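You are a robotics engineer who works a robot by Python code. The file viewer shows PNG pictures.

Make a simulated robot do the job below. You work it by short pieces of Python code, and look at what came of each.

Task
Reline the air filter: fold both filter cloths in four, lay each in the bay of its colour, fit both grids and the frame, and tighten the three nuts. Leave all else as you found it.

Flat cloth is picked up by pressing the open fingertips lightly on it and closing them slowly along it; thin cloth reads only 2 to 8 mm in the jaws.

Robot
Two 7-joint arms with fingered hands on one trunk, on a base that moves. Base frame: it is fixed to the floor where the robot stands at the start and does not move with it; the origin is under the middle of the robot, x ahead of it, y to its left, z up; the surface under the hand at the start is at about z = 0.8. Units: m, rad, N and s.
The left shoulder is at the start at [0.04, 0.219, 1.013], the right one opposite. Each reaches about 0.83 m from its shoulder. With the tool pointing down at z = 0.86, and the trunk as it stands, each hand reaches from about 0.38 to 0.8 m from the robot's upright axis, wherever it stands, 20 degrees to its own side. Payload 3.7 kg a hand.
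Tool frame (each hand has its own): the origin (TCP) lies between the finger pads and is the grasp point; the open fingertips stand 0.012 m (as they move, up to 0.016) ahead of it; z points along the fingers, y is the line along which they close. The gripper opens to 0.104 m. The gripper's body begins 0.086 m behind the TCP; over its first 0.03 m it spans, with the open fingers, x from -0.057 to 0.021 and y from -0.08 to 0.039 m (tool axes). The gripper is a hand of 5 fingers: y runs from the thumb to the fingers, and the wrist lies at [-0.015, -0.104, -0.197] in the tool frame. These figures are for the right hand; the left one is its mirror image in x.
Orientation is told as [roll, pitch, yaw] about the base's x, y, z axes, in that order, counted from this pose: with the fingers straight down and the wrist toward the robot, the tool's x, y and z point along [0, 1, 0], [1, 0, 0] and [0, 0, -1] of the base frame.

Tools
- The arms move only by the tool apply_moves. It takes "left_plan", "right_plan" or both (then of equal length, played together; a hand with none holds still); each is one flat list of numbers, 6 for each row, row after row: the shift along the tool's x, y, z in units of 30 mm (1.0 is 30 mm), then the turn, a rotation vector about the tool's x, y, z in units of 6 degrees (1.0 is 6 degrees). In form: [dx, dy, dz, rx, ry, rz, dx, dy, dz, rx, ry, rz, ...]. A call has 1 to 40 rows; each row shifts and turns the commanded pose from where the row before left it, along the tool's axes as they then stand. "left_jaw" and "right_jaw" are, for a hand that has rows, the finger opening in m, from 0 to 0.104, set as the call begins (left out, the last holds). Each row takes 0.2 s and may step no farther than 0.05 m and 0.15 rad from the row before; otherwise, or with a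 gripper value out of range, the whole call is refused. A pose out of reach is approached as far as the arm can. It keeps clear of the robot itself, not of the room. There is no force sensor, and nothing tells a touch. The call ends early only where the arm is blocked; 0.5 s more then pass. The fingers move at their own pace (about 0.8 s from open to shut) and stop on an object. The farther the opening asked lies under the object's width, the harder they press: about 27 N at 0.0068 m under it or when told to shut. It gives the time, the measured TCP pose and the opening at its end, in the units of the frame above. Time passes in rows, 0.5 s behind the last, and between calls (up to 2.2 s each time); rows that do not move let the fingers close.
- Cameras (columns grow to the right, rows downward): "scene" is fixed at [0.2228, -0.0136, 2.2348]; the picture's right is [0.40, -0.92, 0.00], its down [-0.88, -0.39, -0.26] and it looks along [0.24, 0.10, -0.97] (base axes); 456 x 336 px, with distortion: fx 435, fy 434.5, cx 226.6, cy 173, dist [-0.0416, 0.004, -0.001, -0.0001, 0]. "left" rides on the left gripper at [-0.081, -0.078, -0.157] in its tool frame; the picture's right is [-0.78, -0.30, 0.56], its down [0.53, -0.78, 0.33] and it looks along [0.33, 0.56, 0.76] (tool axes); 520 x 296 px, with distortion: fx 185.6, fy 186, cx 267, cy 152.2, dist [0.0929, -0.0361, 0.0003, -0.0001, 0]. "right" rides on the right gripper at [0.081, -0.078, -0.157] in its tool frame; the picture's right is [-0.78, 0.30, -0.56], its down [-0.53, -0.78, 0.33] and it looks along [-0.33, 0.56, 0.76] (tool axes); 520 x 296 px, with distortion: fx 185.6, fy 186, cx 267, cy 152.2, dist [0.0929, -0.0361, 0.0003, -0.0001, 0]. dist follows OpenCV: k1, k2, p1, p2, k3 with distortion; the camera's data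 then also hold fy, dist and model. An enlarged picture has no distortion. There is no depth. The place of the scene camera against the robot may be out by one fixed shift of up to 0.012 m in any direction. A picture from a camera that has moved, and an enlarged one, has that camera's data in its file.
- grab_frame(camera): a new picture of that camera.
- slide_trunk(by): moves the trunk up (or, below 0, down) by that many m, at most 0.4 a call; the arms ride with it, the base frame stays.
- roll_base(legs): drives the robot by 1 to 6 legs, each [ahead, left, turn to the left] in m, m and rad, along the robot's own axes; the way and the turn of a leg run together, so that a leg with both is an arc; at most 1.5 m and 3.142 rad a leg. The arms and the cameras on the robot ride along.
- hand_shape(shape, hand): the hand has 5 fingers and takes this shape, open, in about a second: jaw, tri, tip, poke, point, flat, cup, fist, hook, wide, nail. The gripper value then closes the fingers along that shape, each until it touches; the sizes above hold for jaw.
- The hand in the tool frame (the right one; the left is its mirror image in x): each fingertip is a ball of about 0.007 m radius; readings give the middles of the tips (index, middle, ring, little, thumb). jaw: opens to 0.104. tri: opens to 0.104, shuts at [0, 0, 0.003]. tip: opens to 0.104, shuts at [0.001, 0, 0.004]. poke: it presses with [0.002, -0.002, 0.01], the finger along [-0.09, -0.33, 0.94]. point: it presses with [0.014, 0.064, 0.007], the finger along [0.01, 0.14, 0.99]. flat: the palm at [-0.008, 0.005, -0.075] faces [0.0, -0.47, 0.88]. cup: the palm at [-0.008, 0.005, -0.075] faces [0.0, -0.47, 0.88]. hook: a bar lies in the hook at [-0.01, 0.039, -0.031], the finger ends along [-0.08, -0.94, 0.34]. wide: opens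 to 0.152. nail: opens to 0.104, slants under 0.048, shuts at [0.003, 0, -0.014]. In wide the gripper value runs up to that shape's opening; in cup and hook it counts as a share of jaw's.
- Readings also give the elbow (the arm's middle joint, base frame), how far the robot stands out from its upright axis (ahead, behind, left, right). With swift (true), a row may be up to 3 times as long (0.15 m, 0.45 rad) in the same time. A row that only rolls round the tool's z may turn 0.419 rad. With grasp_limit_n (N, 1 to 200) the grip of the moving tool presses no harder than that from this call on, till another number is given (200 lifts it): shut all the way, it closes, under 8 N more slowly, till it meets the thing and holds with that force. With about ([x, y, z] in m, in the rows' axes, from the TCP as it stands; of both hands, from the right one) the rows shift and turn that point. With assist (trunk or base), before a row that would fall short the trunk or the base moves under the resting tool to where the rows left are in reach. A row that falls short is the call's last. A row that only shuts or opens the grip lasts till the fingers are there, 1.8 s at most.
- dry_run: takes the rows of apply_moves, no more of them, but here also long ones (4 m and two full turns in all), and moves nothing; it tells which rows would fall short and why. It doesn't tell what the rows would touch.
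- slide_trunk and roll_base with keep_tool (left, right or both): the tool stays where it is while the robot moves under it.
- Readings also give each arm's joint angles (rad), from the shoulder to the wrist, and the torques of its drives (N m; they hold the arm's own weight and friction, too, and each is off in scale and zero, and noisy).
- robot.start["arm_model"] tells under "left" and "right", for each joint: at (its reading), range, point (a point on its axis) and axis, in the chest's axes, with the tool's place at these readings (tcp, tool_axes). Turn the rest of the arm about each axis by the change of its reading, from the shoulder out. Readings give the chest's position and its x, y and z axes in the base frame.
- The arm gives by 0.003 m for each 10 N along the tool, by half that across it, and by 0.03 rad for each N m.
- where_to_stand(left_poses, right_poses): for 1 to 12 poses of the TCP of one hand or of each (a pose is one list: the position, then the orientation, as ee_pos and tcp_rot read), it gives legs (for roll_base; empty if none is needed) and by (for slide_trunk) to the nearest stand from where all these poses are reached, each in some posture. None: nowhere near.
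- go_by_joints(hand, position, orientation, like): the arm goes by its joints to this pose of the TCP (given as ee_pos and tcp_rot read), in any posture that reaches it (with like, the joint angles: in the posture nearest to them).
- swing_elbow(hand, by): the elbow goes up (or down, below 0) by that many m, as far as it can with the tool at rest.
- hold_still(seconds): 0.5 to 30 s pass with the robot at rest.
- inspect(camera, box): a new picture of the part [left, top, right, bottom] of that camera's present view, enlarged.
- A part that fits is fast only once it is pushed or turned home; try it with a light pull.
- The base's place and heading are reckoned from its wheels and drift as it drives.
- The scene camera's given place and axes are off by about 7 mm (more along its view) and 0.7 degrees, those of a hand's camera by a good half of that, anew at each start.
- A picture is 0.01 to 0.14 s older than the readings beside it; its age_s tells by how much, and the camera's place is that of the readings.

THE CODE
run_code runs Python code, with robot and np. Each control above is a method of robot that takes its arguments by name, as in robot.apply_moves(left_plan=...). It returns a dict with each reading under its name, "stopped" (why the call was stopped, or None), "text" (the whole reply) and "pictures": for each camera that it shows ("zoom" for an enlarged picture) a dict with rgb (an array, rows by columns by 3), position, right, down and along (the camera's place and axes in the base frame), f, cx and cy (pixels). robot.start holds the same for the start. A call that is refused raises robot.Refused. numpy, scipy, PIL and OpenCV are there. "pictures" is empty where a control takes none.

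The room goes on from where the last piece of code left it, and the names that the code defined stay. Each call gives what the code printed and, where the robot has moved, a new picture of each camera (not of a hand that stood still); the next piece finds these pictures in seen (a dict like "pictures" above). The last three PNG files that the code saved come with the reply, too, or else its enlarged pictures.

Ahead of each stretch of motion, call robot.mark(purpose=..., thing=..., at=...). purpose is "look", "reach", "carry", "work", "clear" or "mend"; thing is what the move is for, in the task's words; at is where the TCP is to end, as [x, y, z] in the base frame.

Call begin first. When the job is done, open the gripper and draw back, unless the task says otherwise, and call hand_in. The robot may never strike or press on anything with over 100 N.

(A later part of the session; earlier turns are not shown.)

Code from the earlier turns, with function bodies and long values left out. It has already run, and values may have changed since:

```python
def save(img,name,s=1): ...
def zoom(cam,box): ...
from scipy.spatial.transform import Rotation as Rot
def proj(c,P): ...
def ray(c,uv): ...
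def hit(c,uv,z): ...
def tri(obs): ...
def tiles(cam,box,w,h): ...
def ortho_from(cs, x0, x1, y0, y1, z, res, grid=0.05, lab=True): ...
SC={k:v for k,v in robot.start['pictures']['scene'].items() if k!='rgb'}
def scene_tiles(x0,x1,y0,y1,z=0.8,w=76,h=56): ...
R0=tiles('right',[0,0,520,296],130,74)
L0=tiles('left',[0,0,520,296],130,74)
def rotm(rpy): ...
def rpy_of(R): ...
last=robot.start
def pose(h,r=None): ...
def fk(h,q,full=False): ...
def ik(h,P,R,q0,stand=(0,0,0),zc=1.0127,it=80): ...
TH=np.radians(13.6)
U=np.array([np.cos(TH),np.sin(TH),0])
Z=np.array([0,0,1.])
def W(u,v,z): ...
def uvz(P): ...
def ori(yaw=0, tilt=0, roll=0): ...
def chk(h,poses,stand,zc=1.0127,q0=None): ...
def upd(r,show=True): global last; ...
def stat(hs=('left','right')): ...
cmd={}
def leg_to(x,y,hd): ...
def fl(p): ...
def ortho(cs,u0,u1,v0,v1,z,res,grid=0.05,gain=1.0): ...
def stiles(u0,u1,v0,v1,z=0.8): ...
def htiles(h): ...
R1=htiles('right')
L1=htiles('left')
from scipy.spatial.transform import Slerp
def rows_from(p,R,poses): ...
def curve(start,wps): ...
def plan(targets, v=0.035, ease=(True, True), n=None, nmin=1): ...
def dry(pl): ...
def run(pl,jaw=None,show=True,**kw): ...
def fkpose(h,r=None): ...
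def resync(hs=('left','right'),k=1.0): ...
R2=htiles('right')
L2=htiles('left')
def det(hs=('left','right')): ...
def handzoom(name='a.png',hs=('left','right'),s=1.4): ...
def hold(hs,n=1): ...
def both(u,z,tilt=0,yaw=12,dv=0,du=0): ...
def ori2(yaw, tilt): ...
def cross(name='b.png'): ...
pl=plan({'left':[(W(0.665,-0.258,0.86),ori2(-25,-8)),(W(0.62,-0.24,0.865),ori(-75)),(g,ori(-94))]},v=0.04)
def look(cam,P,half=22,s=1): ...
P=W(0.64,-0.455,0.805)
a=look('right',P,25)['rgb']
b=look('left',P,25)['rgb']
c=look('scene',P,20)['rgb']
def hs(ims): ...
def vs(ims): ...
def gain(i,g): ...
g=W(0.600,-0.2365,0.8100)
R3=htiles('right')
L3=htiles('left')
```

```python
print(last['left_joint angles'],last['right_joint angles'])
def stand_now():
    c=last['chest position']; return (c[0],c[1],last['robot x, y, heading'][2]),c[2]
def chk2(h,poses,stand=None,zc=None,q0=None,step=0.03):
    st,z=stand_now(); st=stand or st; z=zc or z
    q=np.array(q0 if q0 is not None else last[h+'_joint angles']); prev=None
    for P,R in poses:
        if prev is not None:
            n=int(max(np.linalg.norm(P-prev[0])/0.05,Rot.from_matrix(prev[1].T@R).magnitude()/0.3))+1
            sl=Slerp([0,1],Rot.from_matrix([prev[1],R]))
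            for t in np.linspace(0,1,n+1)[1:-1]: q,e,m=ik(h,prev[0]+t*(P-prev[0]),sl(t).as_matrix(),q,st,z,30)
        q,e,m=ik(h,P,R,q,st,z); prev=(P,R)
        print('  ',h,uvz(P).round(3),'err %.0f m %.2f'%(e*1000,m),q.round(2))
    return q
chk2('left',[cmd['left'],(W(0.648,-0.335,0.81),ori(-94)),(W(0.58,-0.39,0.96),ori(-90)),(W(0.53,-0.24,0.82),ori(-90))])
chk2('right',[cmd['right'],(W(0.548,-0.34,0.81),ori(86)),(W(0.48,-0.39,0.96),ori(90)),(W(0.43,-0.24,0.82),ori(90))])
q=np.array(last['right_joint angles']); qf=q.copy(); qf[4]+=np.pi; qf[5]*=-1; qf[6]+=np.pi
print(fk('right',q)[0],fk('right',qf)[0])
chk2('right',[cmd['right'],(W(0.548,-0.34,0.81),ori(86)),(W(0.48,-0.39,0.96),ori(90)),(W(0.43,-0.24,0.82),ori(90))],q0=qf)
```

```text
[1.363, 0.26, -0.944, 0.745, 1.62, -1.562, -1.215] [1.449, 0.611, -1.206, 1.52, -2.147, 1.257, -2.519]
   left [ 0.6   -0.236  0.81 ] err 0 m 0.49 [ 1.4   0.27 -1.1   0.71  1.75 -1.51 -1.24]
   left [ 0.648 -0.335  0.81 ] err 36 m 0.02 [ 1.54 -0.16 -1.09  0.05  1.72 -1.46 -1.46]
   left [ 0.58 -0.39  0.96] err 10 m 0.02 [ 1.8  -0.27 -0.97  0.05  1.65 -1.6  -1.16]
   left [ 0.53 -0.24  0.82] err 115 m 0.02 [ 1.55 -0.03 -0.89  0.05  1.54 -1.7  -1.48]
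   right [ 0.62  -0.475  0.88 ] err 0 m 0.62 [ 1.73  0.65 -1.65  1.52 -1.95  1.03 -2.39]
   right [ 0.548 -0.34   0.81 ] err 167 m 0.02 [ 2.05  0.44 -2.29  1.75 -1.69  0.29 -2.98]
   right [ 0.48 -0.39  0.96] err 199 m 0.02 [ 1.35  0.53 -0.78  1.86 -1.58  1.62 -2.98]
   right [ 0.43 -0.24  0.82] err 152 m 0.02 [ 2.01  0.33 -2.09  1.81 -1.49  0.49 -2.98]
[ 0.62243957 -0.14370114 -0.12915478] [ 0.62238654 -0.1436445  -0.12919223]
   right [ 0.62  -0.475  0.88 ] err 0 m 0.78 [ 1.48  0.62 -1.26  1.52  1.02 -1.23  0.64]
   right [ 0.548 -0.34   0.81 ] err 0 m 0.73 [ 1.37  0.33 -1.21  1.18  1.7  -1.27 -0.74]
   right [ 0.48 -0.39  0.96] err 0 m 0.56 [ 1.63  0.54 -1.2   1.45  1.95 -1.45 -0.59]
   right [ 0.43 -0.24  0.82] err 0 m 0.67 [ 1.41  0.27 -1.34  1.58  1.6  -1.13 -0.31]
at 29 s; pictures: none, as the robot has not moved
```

```python
robot.mark(purpose='mend',thing='grey filter cloth',at=fl(W(0.595,-0.235,0.86)))
r=run(hold(['left'],2),jaw={'left':0.036},grasp_limit_n=200)
r=run(plan({'left':[(W(0.600,-0.2365,0.83),ori(-94)),(W(0.59,-0.235,0.865),ori(-94))]},v=0.025))
S3=stiles(0.45,0.72,-0.5,-0.15); L3=htiles('left')
save(np.hstack([ortho(c,0.42,0.72,-0.52,-0.14,0.802,0.0005,0.05,1.4) for c in (L3,S3)]),'a.png')
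q0=np.array(last['right_joint angles'])
tg=(W(0.49,-0.43,0.90),ori(80))
q1=chk2('right',[cmd['right'],tg],q0=qf)
cp=np.array(last['chest position']); C=np.array(last['chest axes']).T
for t in np.linspace(0,1,9):
    p,R=fk('right',q0+t*(q1-q0)); p=cp+C@p; R=C@R
    print(uvz(p).round(3),uvz(p+R@[0.1,-0.09,-0.16]).round(3))
print(uvz(hit(SC,(427,149),0.8)))
```

```text
t 30.9 base [0.0731, -0.3188, 0.237] chest [0.077, -0.3223, 1.0131]
  left uvz [ 0.5994 -0.236   0.8126] w 0.0295  err(uvz mm) [-0.6  0.5  2.6] rot [-0.3 -0.4  0.2]
  right uvz [ 0.621  -0.4757  0.8803] w 0.05  err(uvz mm) [ 0.5 -0.4  0. ] rot [-0.1 -0.1 -0. ]
t 32.4 base [0.0731, -0.3188, 0.237] chest [0.076, -0.3219, 1.0145]
  left uvz [ 0.59   -0.2342  0.8632] w 0.0345  err(uvz mm) [-0.   0.8 -1.8] rot [-0.1  0.1  0. ]
  right uvz [ 0.6209 -0.4753  0.8804] w 0.05  err(uvz mm) [ 0.5 -0.1  0.1] rot [-0.1 -0.1 -0. ]
   right [ 0.62  -0.475  0.88 ] err 0 m 0.78 [ 1.47  0.62 -1.26  1.52  1.02 -1.22  0.64]
   right [ 0.49 -0.43  0.9 ] err 0 m 0.67 [ 1.49  0.68 -1.18  1.58  1.82 -1.34 -0.5 ]
[ 0.619 -0.475  0.88 ] [ 0.491 -0.399  1.027]
[ 0.576 -0.359  0.931] [ 0.488 -0.404  1.115]
[ 0.552 -0.305  1.039] [ 0.521 -0.46   1.177]
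[ 0.577 -0.325  1.144] [ 0.572 -0.532  1.172]
[ 0.64  -0.389  1.182] [ 0.602 -0.578  1.103]
[ 0.697 -0.449  1.131] [ 0.579 -0.578  1.016]
[ 0.696 -0.47   1.025] [ 0.509 -0.544  0.969]
[ 0.62  -0.453  0.93 ] [ 0.428 -0.51   0.989]
[ 0.49  -0.431  0.899] [ 0.376 -0.502  1.059]
[ 0.80369481 -0.67242388  0.8       ]
at 32 s; pictures: scene, left, a.png
```

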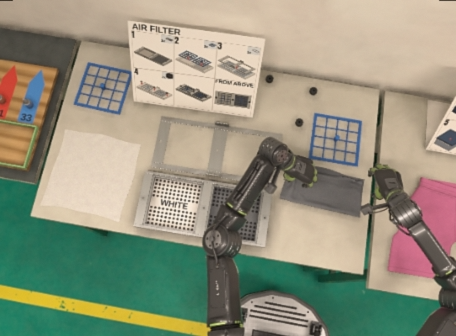

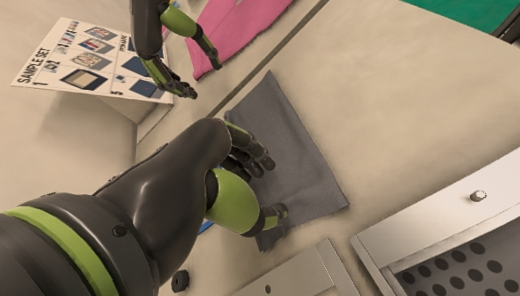

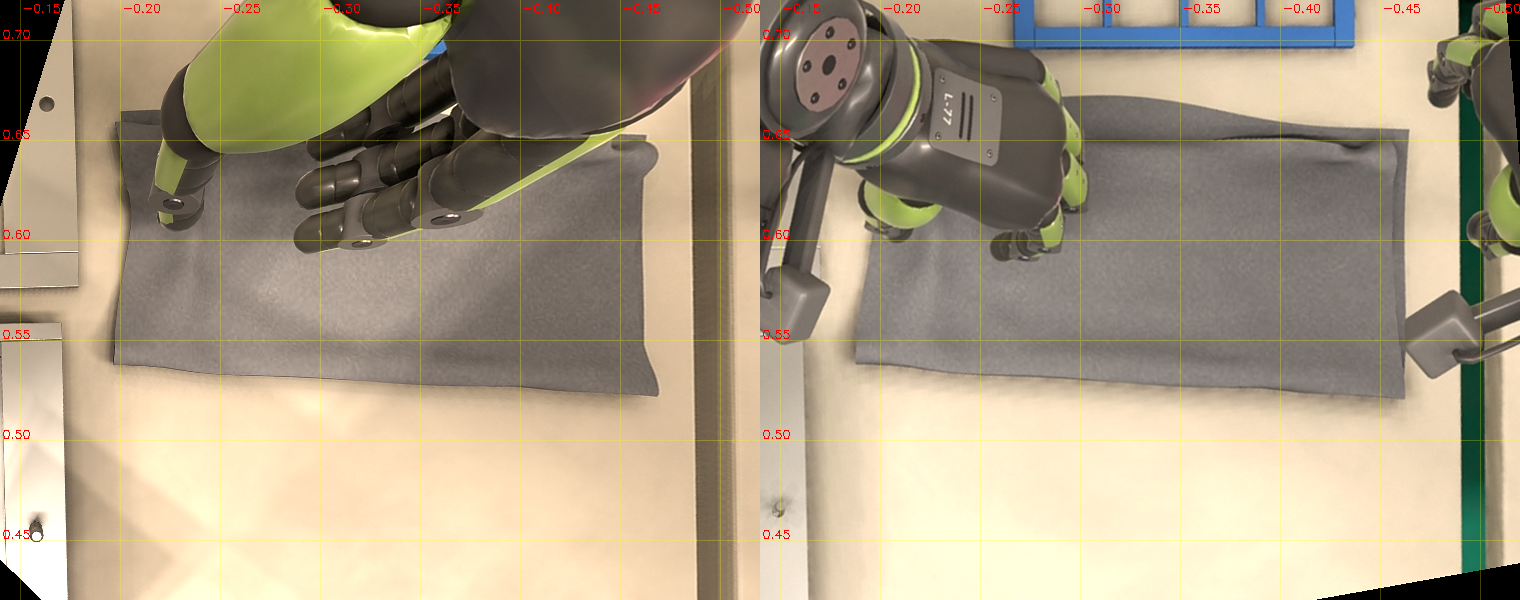

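```python
tg=(W(0.49,-0.43,0.91),ori(80))
robot.mark(purpose='reach',thing='grey filter cloth',at=fl(tg[0]))
try:
    r=robot.go_by_joints(hand='right',position=fl(tg[0]),orientation=fl(rpy_of(tg[1])),like=fl(q1))
    cmd['right']=tg; upd(r); print(r['text'])
except robot.Refused as e: print('refused',e)
```

```text
t 38.0 base [0.0731, -0.3188, 0.237] chest [0.0759, -0.3224, 1.0143]
  left uvz [ 0.5896 -0.2348  0.8631] w 0.0345  err(uvz mm) [-0.4  0.2 -1.9] rot [-0.1  0.1  0. ]
  right uvz [ 0.4896 -0.4308  0.9093] w 0.05  err(uvz mm) [-0.4 -0.8 -0.7] rot [ 0.2  0.2 -0. ]
t: 38.0
left_ee_pos: [0.6283, -0.0896, 0.8631]
left_tcp_rot: [-0.002, -0.001, -1.403]
left_gripper_width: 0.0345
left_shape: jaw
left_fingertips: [[-0.0061, 0.0252, 0.0047], [0.0106, 0.0252, 0.0037], [0.0283, 0.0257, 0.0], [0.0431, 0.0276, -0.0123], [-0.0001, -0.0253, 0.0032]]
left_joint angles: [1.431, 0.297, -0.962, 0.824, 1.672, -1.616, -1.122]
left_joint torques: [18.32, 1.79, 4.27, 4.55, 0.96, 0.46, -0.06]
left_elbow: [0.3413, 0.0471, 0.9826]
right_ee_pos: [0.5772, -0.3036, 0.9093]
right_tcp_rot: [0.003, -0.003, 1.633]
right_gripper_width: 0.05
right_shape: jaw
right_fingertips: [[0.0063, 0.0323, 0.0035], [-0.0106, 0.0314, 0.0044], [-0.0265, 0.0318, 0.0002], [-0.0433, 0.034, -0.0126], [0.0, -0.0334, 0.0026]]
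right_joint angles: [1.475, 0.667, -1.119, 1.58, 1.801, -1.389, -0.485]
right_joint torques: [16.21, -0.29, 7.11, 0.75, 0.37, 0.55, 0.06]
right_elbow: [0.4601, -0.642, 0.998]
trunk travel left (down, up): [-0.25, 0.221]
robot x, y, heading: [0.0731, -0.3188, 0.237]
stands out: [0.666, 0.417, 0.373, 0.479]
chest position: [0.0759, -0.3224, 1.0143]
chest axes: [[0.9723, 0.2336, -0.0027], [-0.2336, 0.9723, 0.0003], [0.0027, 0.0003, 1.0]]
at 38 s; pictures: scene, right
```

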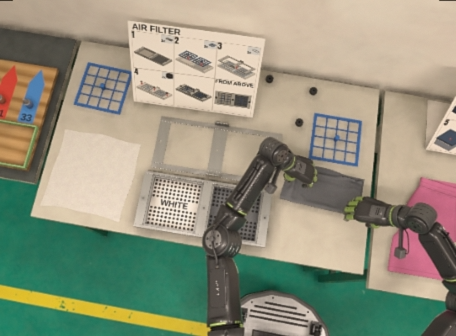

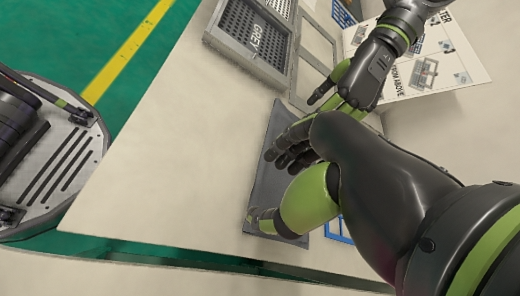

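```python
R4=htiles('right')
save(hs([ortho(R4,-0.3,0.7,-0.9,0.1,0.0,0.002,0.1,1.4),ortho(R2,-0.3,0.7,-0.9,0.1,0.0,0.002,0.1,1.4),ortho(R4,-0.3,0.7,-0.9,0.1,0.25,0.002,0.1,1.4)]),'a.png')
save(gain(zoom('right',[0,60,300,296])['rgb'],1.3),'b.png',2)
print(uvz(R4[0]['position']),uvz(R2[0]['position']))
```

```text
[ 0.39474222 -0.49427963  1.0666    ] [ 0.31159316 -0.37570301  0.9966    ]
at 38 s; pictures: a.png, b.png
```

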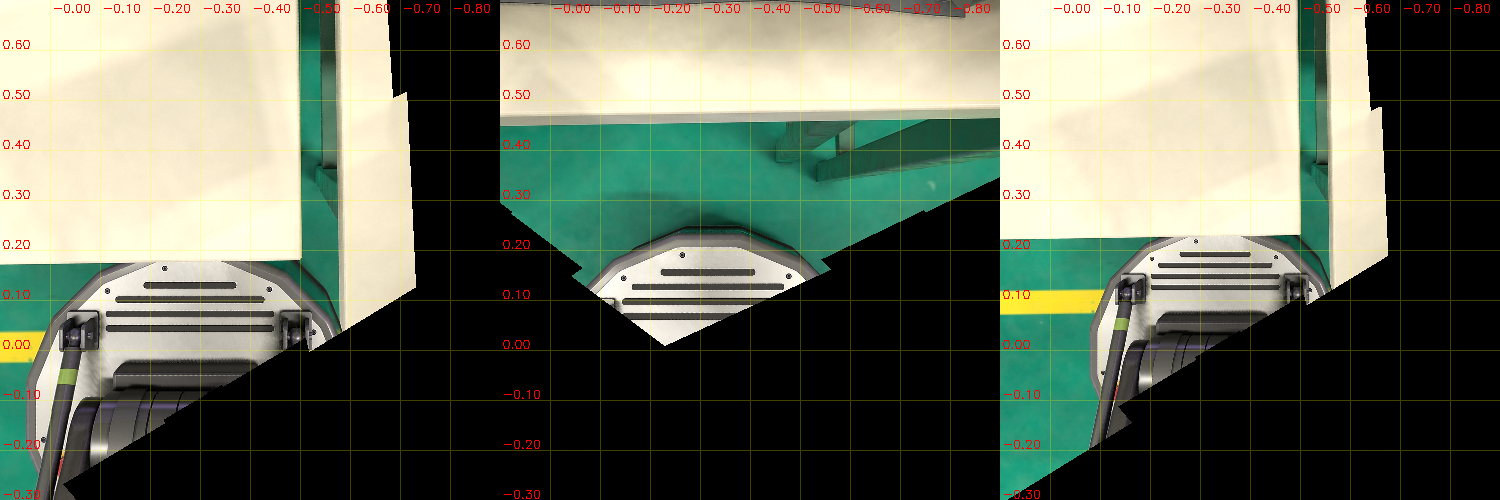

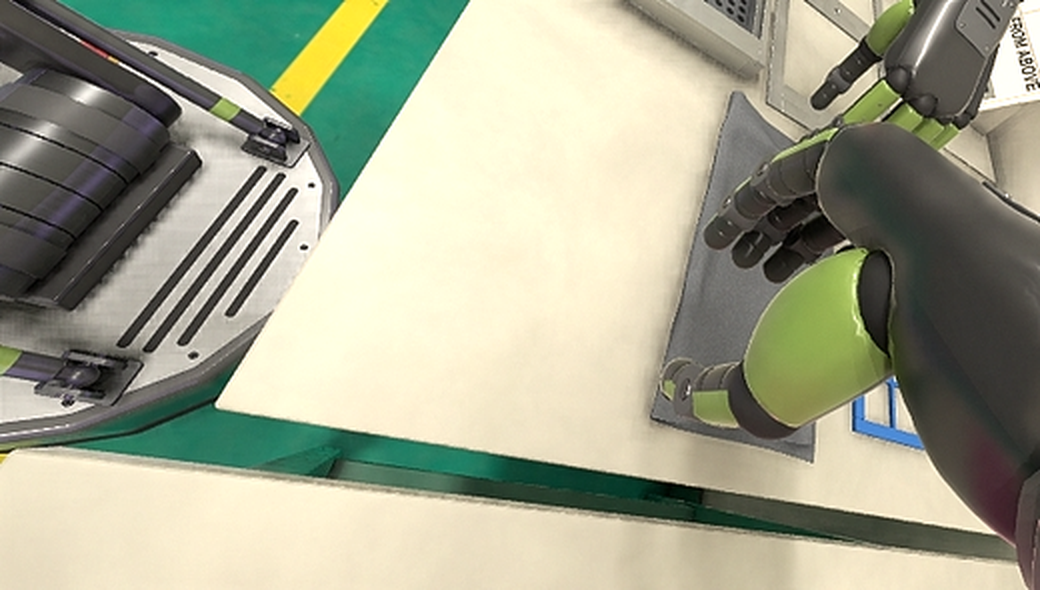

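```python
def roll(legs,**kw):
    r=robot.roll_base(legs=legs,**kw); old=dict(cmd); b0=last['robot x, y, heading']; b1=r['robot x, y, heading']
    Rz=Rot.from_euler('z',b1[2]-b0[2]).as_matrix()
    for h,(p,R) in old.items():
        if kw.get('keep_tool') in (h,'both'): continue
        cmd[h]=(np.array([b1[0],b1[1],0])+Rz@(p-np.array([b0[0],b0[1],0])),Rz@R)
    upd(r); resync(k=0.8); return r
robot.mark(purpose='reach',thing='grey filter cloth',at=fl(W(0.548,-0.334,0.84)))
r=roll([[0.065,0,0]])
gL=W(0.648,-0.330,0.84); gR=W(0.546,-0.335,0.84)
pl=plan({'left':[(W(0.65,-0.29,0.858),ori(-94)),(gL,ori(-94))],'right':[(W(0.545,-0.37,0.875),ori(85)),(gR,ori(86))]},v=0.03)
dry(pl);
```

```text
t 39.7 base [0.1394, -0.3028, 0.23] chest [0.1387, -0.306, 1.0137]
  left uvz [ 0.6548 -0.2336  0.8633] w 0.0345  err(uvz mm) [-4.   5.6 -1.7] rot [-0.1  0.1  0.4]
  right uvz [ 0.5535 -0.4296  0.9106] w 0.05  err(uvz mm) [-4.   3.9  0.6] rot [0.2 0.2 0.4]
every row is in reach
left fingertips at the last pose, as now bent (base frame): [[0.704, -0.194, 0.836], [0.721, -0.191, 0.836], [0.738, -0.188, 0.84], [0.753, -0.188, 0.852], [0.702, -0.143, 0.837]]
right fingertips at the last pose, as now bent (base frame): [[0.598, -0.166, 0.835], [0.615, -0.163, 0.835], [0.63, -0.161, 0.839], [0.646, -0.155, 0.852], [0.615, -0.229, 0.836]]
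at 40 s; pictures: scene, right, left
```

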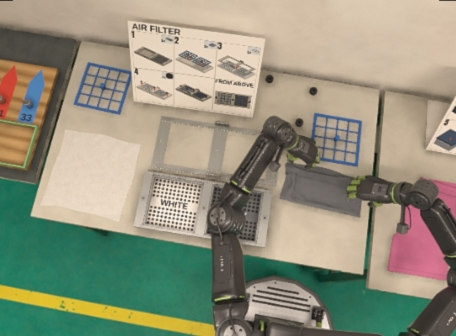

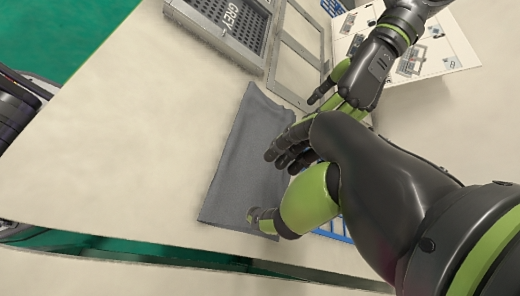

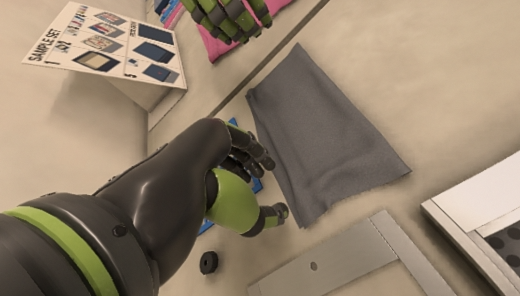

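```python
resync()
def roll(legs,**kw):
    r=robot.roll_base(legs=legs,**kw); upd(r,False); resync(); stat(); return r
gL=W(0.638,-0.333,0.838); gR=W(0.543,-0.331,0.838)
pl=plan({'left':[(W(0.648,-0.29,0.858),ori(-93)),(gL,ori(-92))],'right':[(W(0.543,-0.37,0.875),ori(86)),(gR,ori(88))]},v=0.03)
robot.mark(purpose='reach',thing='grey filter cloth',at=fl(gR))
r=run(pl,jaw={'left':0.04,'right':0.04})
R3=htiles('right'); L3=htiles('left')
save(np.hstack([ortho(c,0.42,0.72,-0.52,-0.14,0.802,0.0005,0.05,1.4) for c in (L3,R3)]),'a.png')
det()
```

```text
t 41.5 base [0.1394, -0.3028, 0.23] chest [0.1387, -0.306, 1.0137]
  left uvz [ 0.6378 -0.3332  0.8379] w 0.0389  err(uvz mm) [-0.2 -0.2 -0.1] rot [ 0.2  0.1 -0.2]
  right uvz [ 0.5441 -0.3332  0.8374] w 0.0397  err(uvz mm) [ 1.1 -2.2 -0.6] rot [-0.2 -0.1 -0.1]
left fk [ 0.6359 -0.3333  0.8393] tq [17.82, 1.16, 4.49, 4.68, 0.81, 0.68, 0.02] tips [[-0.0063, 0.0264, 0.0044], [0.0118, 0.0272, 0.0044], [0.0279, 0.0277, 0.0007], [0.0435, 0.0287, -0.0118], [-0.0005, -0.0283, 0.0026]]
right fk [ 0.5417 -0.3315  0.8388] tq [16.22, -0.83, 7.01, 1.42, 0.31, 0.67, 0.0] tips [[0.0054, 0.0269, 0.004], [-0.0112, 0.0274, 0.0036], [-0.0267, 0.0278, 0.0002], [-0.0437, 0.0305, -0.0132], [0.0002, -0.0281, 0.0029]]
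at 41 s; pictures: scene, right, left, a.png
```

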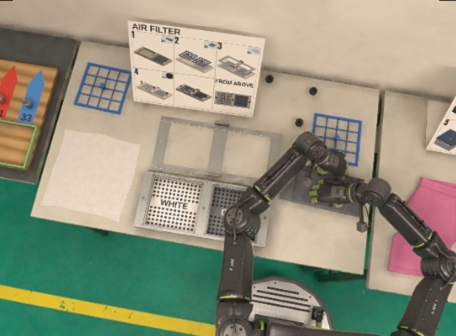

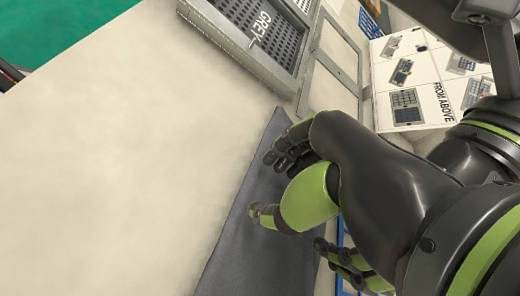

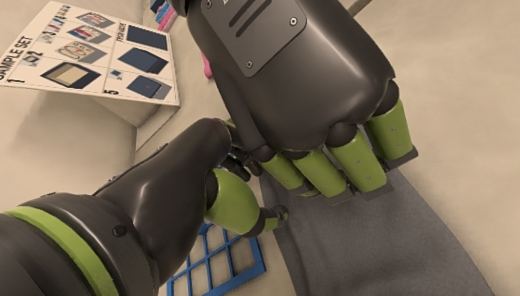

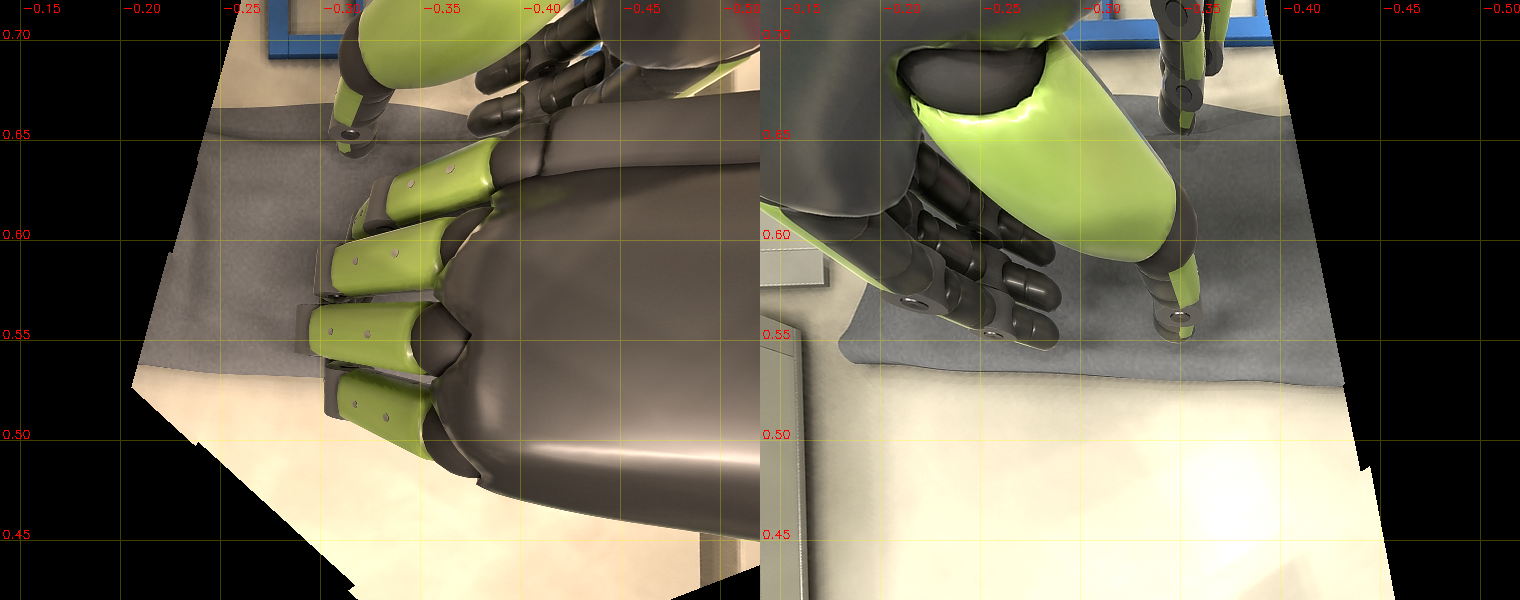

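```python
gL=W(0.638,-0.333,0.8102); gR=W(0.545,-0.331,0.8105)
robot.mark(purpose='reach',thing='grey filter cloth',at=fl(gR))
r=run(plan({'left':[(gL+0.012*Z,ori(-92)),(gL,ori(-92))],'right':[(gR+0.012*Z,ori(88)),(gR,ori(88))]},v=0.012)); det()
robot.mark(purpose='work',thing='grey filter cloth',at=fl(gR))
r=run(hold(['left','right'],9),jaw={'left':0,'right':0},grasp_limit_n=7); det()
S3=stiles(0.45,0.72,-0.5,-0.15)
save(ortho(S3,0.42,0.72,-0.52,-0.14,0.802,0.0005,0.05,1.4),'a.png')
save(gain(hs([zoom('left',[200,130,420,280])['rgb'],zoom('right',[160,110,380,260])['rgb']]),1.4),'b.png',1.5)
```

```text
t 42.8 base [0.1394, -0.3028, 0.23] chest [0.1386, -0.3063, 1.0153]
  left uvz [ 0.6372 -0.3344  0.8125] w 0.0394  err(uvz mm) [-0.8 -1.4  2.3] rot [ 0.2 -0.  -0.1]
  right uvz [ 0.5459 -0.3321  0.8126] w 0.0399  err(uvz mm) [ 0.9 -1.1  2.1] rot [-0.1 -0.2 -0.2]
left fk [ 0.637  -0.3341  0.8137] tq [16.51, -0.07, 3.41, 3.53, 0.6, 0.31, -0.2] tips [[-0.0063, 0.0264, 0.0044], [0.0118, 0.0272, 0.0044], [0.0279, 0.0277, 0.0007], [0.0435, 0.0287, -0.0118], [-0.0005, -0.0283, 0.0026]]
right fk [ 0.546  -0.3317  0.8139] tq [13.83, -0.8, 5.28, 1.51, 0.24, 0.23, -0.01] tips [[0.0054, 0.0269, 0.004], [-0.0112, 0.0274, 0.0036], [-0.0267, 0.0278, 0.0002], [-0.0437, 0.0305, -0.0132], [0.0002, -0.0281, 0.0029]]
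t 45.1 base [0.1394, -0.3028, 0.23] chest [0.1381, -0.3063, 1.0152]
  left uvz [ 0.6382 -0.3355  0.8142] w 0.0  err(uvz mm) [ 0.2 -2.5  4. ] rot [-0.  -0.1  0.3]
  right uvz [ 0.5481 -0.3328  0.8137] w 0.0001  err(uvz mm) [ 3.1 -1.8  3.2] rot [-0.1 -0.2 -0.1]
left fk [ 0.6375 -0.3334  0.8146] tq [15.44, 1.23, 3.79, 3.57, 0.32, 0.55, -0.21] tips [[-0.0089, 0.0058, 0.0047], [0.0112, 0.0048, 0.0056], [0.0286, 0.0, -0.0001], [0.0421, 0.0009, -0.0122], [-0.001, -0.0096, 0.0054]]
right fk [ 0.546  -0.3313  0.8147] tq [13.11, 0.17, 4.25, 1.13, 0.09, -0.07, -0.02] tips [[0.0068, 0.0049, 0.0054], [-0.0119, 0.0047, 0.0046], [-0.0277, 0.0007, 0.0007], [-0.0424, 0.0017, -0.0114], [-0.0007, -0.009, 0.0044]]
at 45 s; pictures: scene, right, left, a.png, b.png
```

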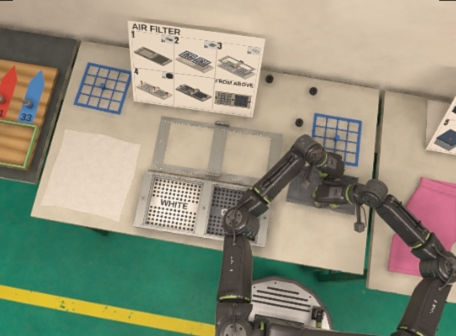

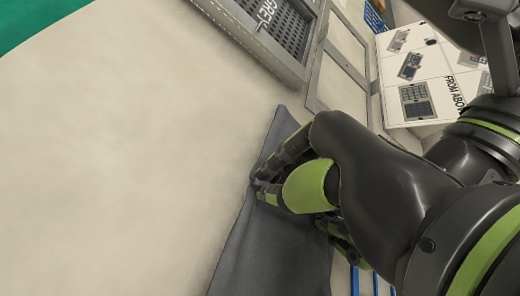

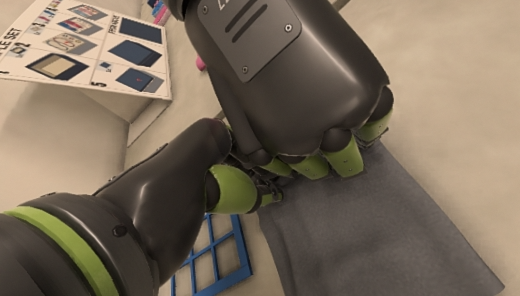

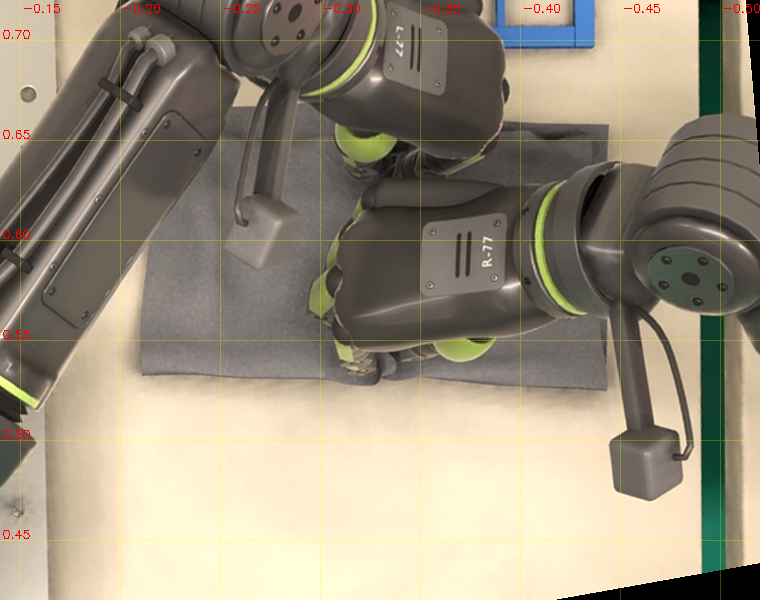

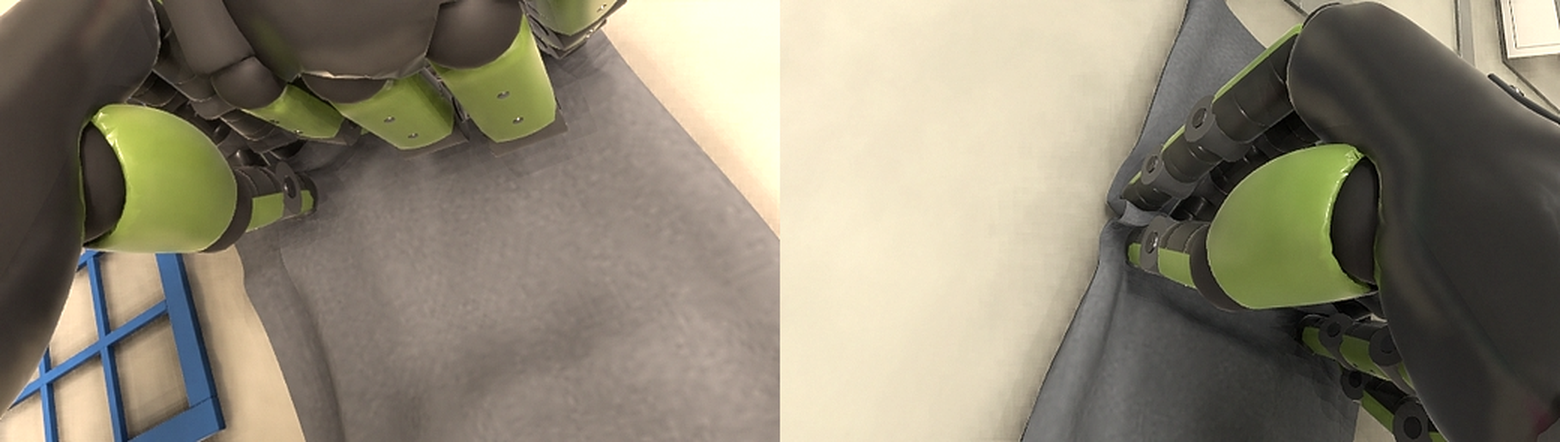

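```python
def pair(u,v,z,sep=0.093,yaw=0,tilt=0):
    # far end: left hand, near end: right hand. yaw turns the crease line; tilt about the crease line
    Rz=Rot.from_euler('z',np.radians(yaw)).as_matrix(); d=Rz@U*sep/2; c=W(u,v,z)
    Rt=Rot.from_rotvec(Rz@U*np.radians(tilt)).as_matrix()
    return (c+d,Rt@ori(-92+yaw)),(c-d,Rt@ori(88+yaw))
def plan2(w,**k): return plan({'left':[a for a,b in w],'right':[b for a,b in w]},**k)
w=[pair(0.5915,-0.333,0.86,yaw=-1),pair(0.56,-0.35,0.925),pair(0.475,-0.39,0.945)]
pl=plan2(w,v=0.025); dry(pl)
robot.mark(purpose='work',thing='grey filter cloth',at=fl(w[-1][1][0]))
r=run(pl,jaw={'left':0,'right':0},grasp_limit_n=15); det()
save(gain(hs([zoom('left',[200,100,480,296])['rgb'],zoom('right',[100,100,380,296])['rgb']]),1.4),'b.png',1.5)
```

```text
every row is in reach
left fingertips at the last pose, as now bent (base frame): [[0.591, -0.264, 0.94], [0.61, -0.258, 0.94], [0.626, -0.252, 0.945], [0.639, -0.25, 0.957], [0.596, -0.25, 0.94]]
right fingertips at the last pose, as now bent (base frame): [[0.501, -0.275, 0.939], [0.52, -0.272, 0.939], [0.535, -0.272, 0.943], [0.551, -0.268, 0.956], [0.512, -0.287, 0.94]]
t 48.7 base [0.1394, -0.3028, 0.23] chest [0.1388, -0.3071, 1.013]
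  left uvz [ 0.5196 -0.3905  0.9455] w 0.0  err(uvz mm) [-1.9 -0.5  0.5] rot [ 0.  -0.2  0.1]
  right uvz [ 0.4283 -0.3903  0.9434] w 0.0001  err(uvz mm) [-0.2 -0.3 -1.6] rot [ 0.   0.1 -0. ]
left fk [ 0.5187 -0.3903  0.9462] tq [15.39, 1.76, 5.67, 2.68, 0.26, 0.89, -0.12] tips [[-0.0089, 0.0056, 0.0056], [0.0111, 0.0032, 0.0049], [0.0286, 0.0, -0.0001], [0.0421, 0.0009, -0.0122], [-0.001, -0.0065, 0.0051]]
right fk [ 0.4283 -0.3899  0.9446] tq [13.88, -0.81, 6.2, -0.1, 0.3, 0.61, 0.15] tips [[0.0055, 0.0049, 0.0044], [-0.011, 0.0055, 0.0051], [-0.0277, 0.0007, 0.0007], [-0.0424, 0.0017, -0.0114], [-0.0009, -0.0067, 0.0038]]
at 49 s; pictures: scene, right, left, b.png
```

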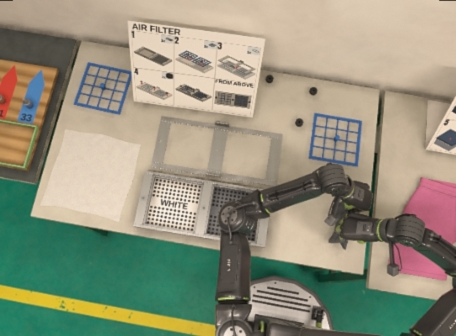

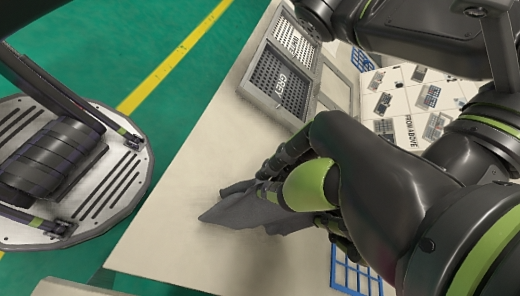

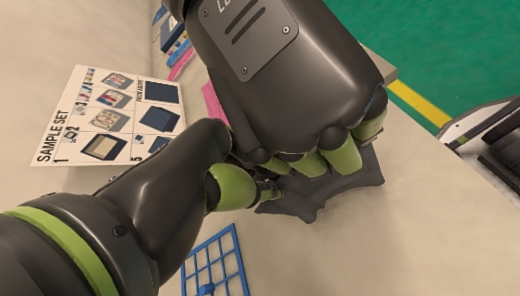

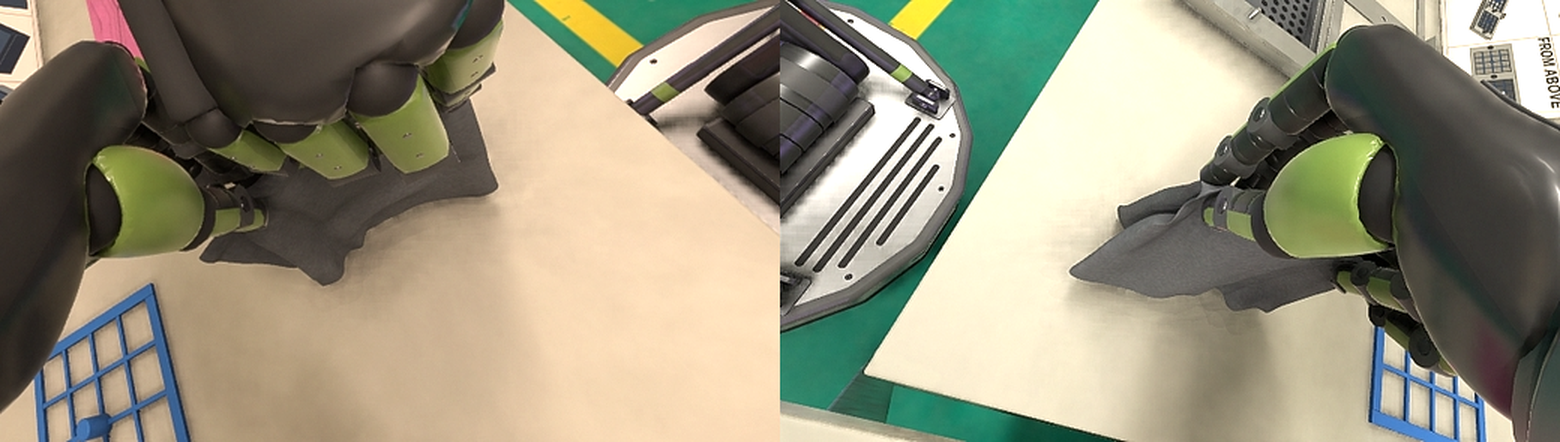

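```python
zl=zoom('left',[240,130,400,230]); zr=zoom('right',[185,160,345,250]); zs=look('scene',W(0.47,-0.39,0.88),28)
for z in (zl,zr,zs): print(z['rgb'].shape)
save(gain(vs([hs([zl['rgb'],zr['rgb']]),zs['rgb']]),1.6),'b.png',1.6)
```

```text
(295, 520, 3)
(295, 520, 3)
(334, 456, 3)
at 49 s; pictures: b.png
```

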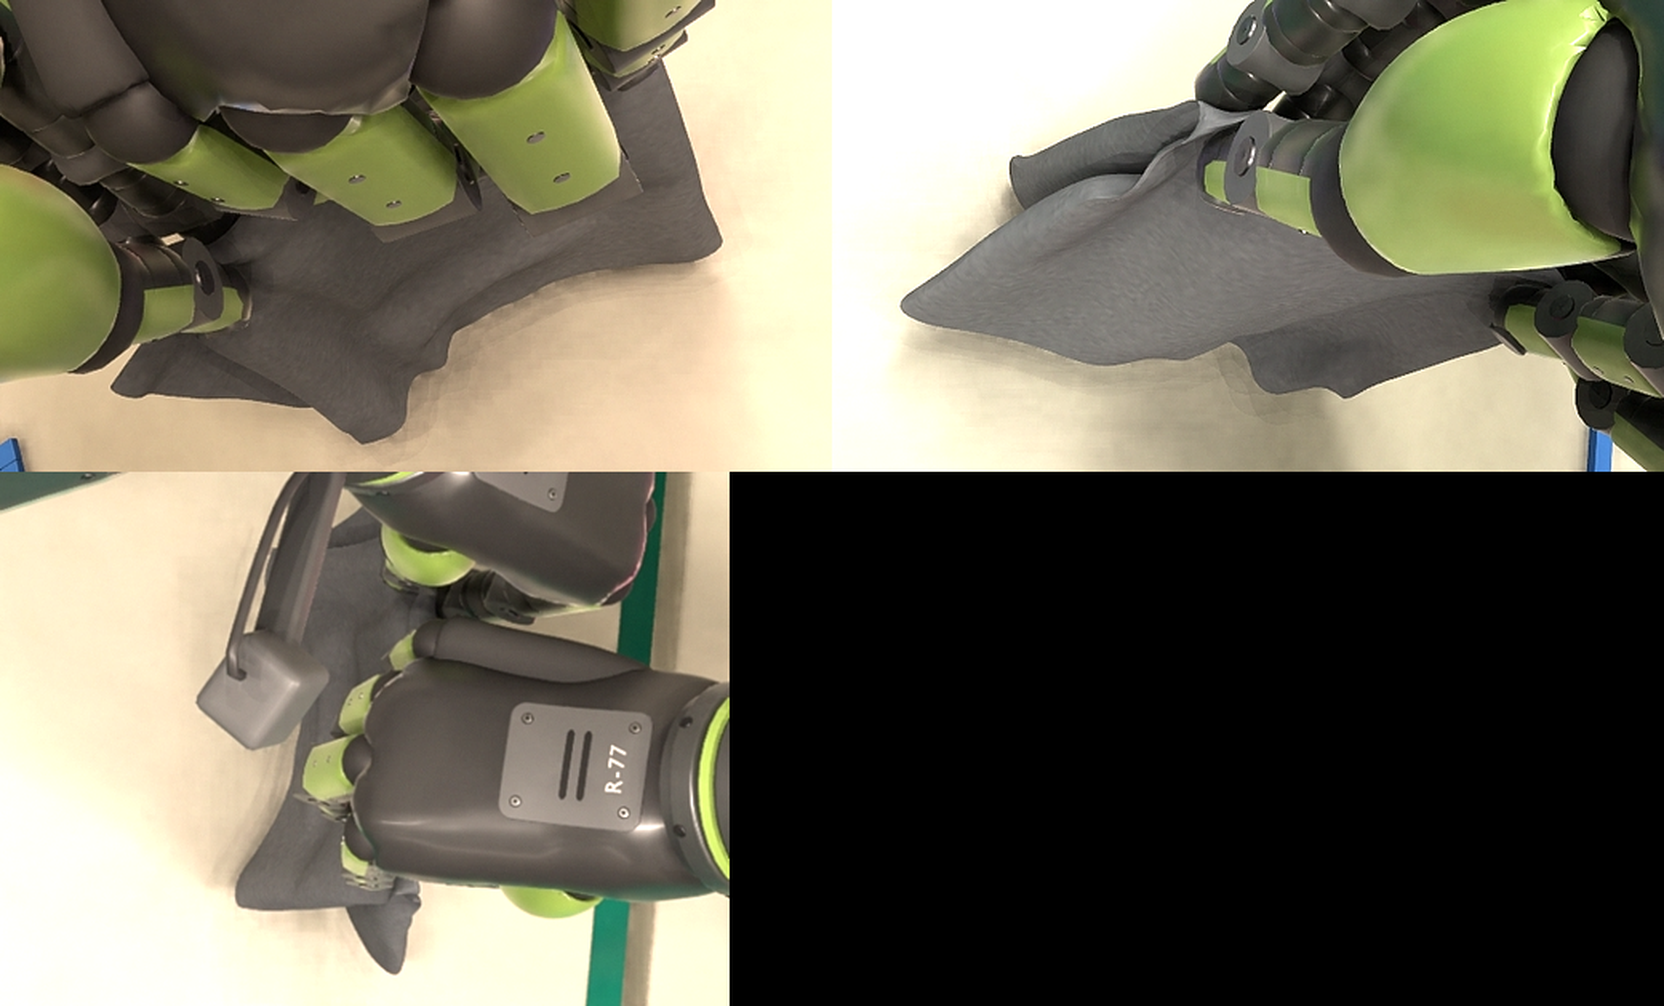

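```python
w=[pair(0.472,-0.36,0.924),pair(0.47,-0.32,0.898,tilt=-4),pair(0.468,-0.275,0.86,tilt=-10),pair(0.467,-0.248,0.833,tilt=-14),pair(0.467,-0.232,0.825,tilt=-15)]
pl=plan2(w,v=0.022); dry(pl)
robot.mark(purpose='work',thing='grey filter cloth',at=fl(w[-1][1][0]))
r=run(pl)
S3=stiles(0.36,0.6,-0.45,-0.15); R3=htiles('right'); L3=htiles('left')
save(hs([ortho(c,0.34,0.62,-0.44,-0.14,0.803,0.0006,0.05,1.4) for c in (L3,R3,S3)]),'a.png')
```

```text
every row is in reach
left fingertips at the last pose, as now bent (base frame): [[0.546, -0.115, 0.821], [0.565, -0.108, 0.821], [0.581, -0.1, 0.825], [0.594, -0.095, 0.837], [0.551, -0.101, 0.818]]
right fingertips at the last pose, as now bent (base frame): [[0.457, -0.123, 0.817], [0.474, -0.121, 0.818], [0.49, -0.12, 0.823], [0.505, -0.113, 0.835], [0.467, -0.134, 0.822]]
t 52.8 base [0.1394, -0.3028, 0.23] chest [0.1379, -0.3052, 1.0118]
  left uvz [ 0.5135 -0.2331  0.8247] w 0.0  err(uvz mm) [-0.  -1.1 -0.3] rot [-0.2 -0.1  0.1]
  right uvz [ 0.4236 -0.2317  0.8237] w 0.0001  err(uvz mm) [ 3.1  0.3 -1.3] rot [-0.  0. -0.]
at 54 s; pictures: scene, right, left, a.png
```

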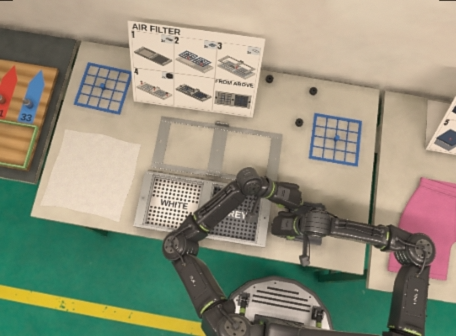

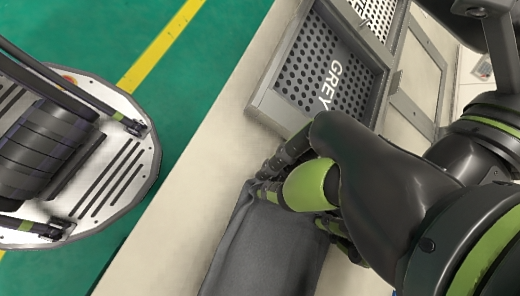

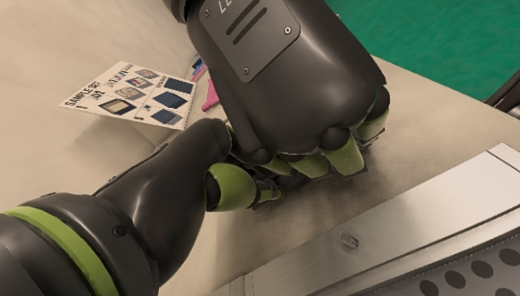

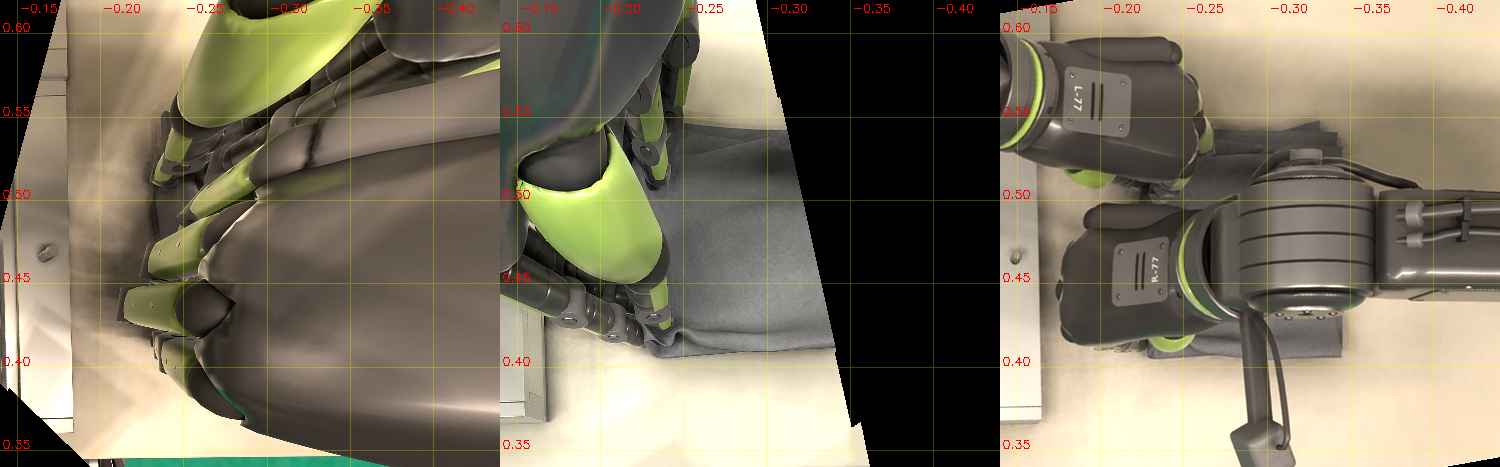

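```python
RT=[R3,L3,R4]
robot.mark(purpose='clear',thing='grey filter cloth',at=fl(W(0.55,-0.445,0.93)))
r=run(hold(['left','right'],1),jaw={'left':0.03,'right':0.03},grasp_limit_n=200,show=False)
a,b=pair(0.467,-0.226,0.865,tilt=-12)
pl=plan({'left':[a,(W(0.55,-0.20,0.91),ori(-55)),(W(0.555,-0.21,0.93),ori(-12))],'right':[b,(W(0.46,-0.36,0.91),ori(55)),(W(0.555,-0.45,0.93),ori(12))]},v=0.042)
print(len(pl['left'])); dry(pl)
r=run(pl)
S3=stiles(0.36,0.6,-0.45,-0.15); R3=htiles('right'); L3=htiles('left')
save(hs([ortho(c,0.34,0.62,-0.44,-0.14,0.803,0.0006,0.05,1.4) for c in (L3,R3,S3)]),'a.png')
```

```text
15
every row is in reach
left fingertips at the last pose, as now bent (base frame): [[0.61, -0.08, 0.926], [0.61, -0.063, 0.926], [0.609, -0.047, 0.93], [0.611, -0.031, 0.943], [0.565, -0.075, 0.927]]
right fingertips at the last pose, as now bent (base frame): [[0.663, -0.292, 0.925], [0.67, -0.307, 0.926], [0.677, -0.322, 0.93], [0.686, -0.334, 0.942], [0.625, -0.317, 0.926]]
t 59.1 base [0.1394, -0.3028, 0.23] chest [0.1377, -0.3056, 1.0132]
  left uvz [ 0.5546 -0.2113  0.9304] w 0.0287  err(uvz mm) [-0.4 -1.3  0.4] rot [-0.3 -0.2 -0.2]
  right uvz [ 0.5545 -0.4494  0.929 ] w 0.0309  err(uvz mm) [-0.5  0.6 -1. ] rot [-0.3 -0.1 -0.1]
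at 59 s; pictures: scene, right, left, a.png
```

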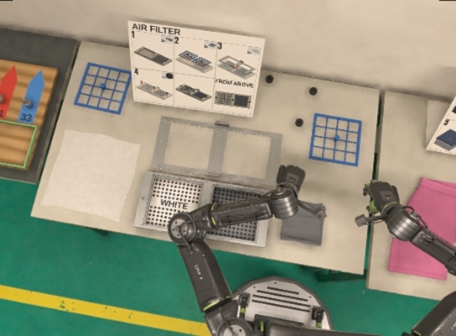

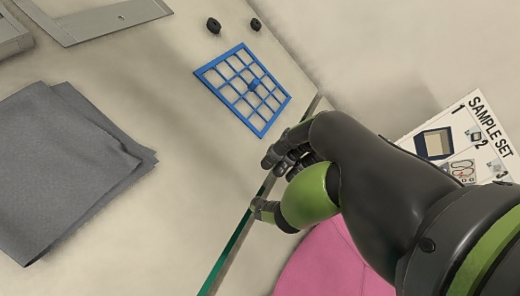

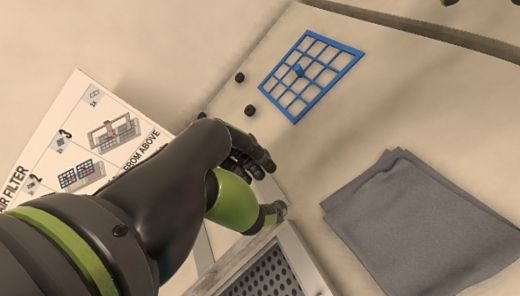

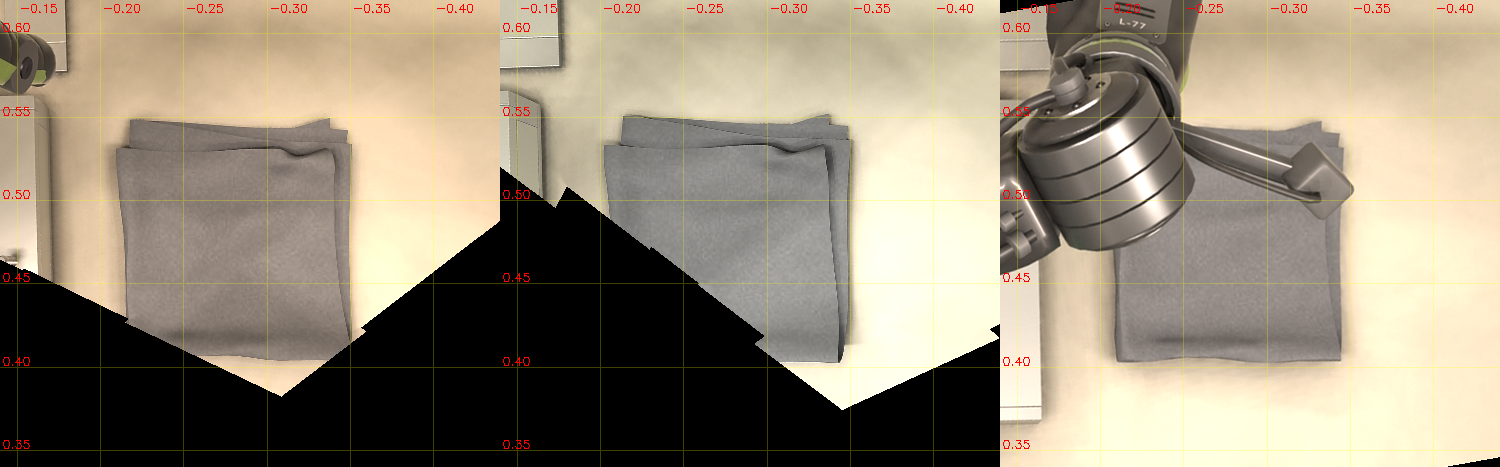

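```python
VW={'L0':(L0,'left',0),'R0':(R0,'right',0),'L1':(L1,'left',1),'R1':(R1,'right',1),'L2':(L2,'left',1),'R2':(R2,'right',1),'R4':(R4,'right',1),'R5':(RT[0],'right',2),'L5':(RT[1],'left',2),'L6':(L3,'left',2),'R6':(R3,'right',2)}
def base_now():
    c=last['chest position']; a=last['chest axes'][0]; return np.array([c[0],c[1],np.arctan2(a[1],a[0])])
def leg_to(x,y,hd):
    x0,y0,h0=base_now(); th=hd-h0
    d=Rot.from_euler('z',-h0).apply([x-x0,y-y0,0])[:2]
    if abs(th)>0.01:
        M=np.array([[np.sin(th),-(1-np.cos(th))],[1-np.cos(th),np.sin(th)]])/th; d=np.linalg.solve(M,d)
    else: th=0.0
    return [float(d[0]),float(d[1]),float(th)]
t=W(0.015,0.455,0); leg=leg_to(t[0],t[1],TH); print(leg)
robot.mark(purpose='reach',thing='white filter cloth',at=fl(W(0.508,0.345,0.84)))
r=roll([leg])
R3=htiles('right'); L3=htiles('left'); VW['L7']=(L3,'left',3); VW['R7']=(R3,'right',3)
save(hs([ortho(c,0.32,0.95,0.15,0.68,0.80,0.0008,0.05,1.0) for c in (L3,R3)]),'a.png')
```

```text
[-0.04789444916783705, 0.7843550235205239, 0.0]
t 63.5 base [-0.0963, 0.454, 0.245] chest [-0.0984, 0.456, 1.0141]
  left uvz [0.5022 0.5893 0.9298] w 0.0287  err(uvz mm) [0. 0. 0.] rot [0. 0. 0.]
  right uvz [0.505  0.3505 0.9287] w 0.0309  err(uvz mm) [0. 0. 0.] rot [0. 0. 0.]
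at 64 s; pictures: scene, right, left, a.png
```

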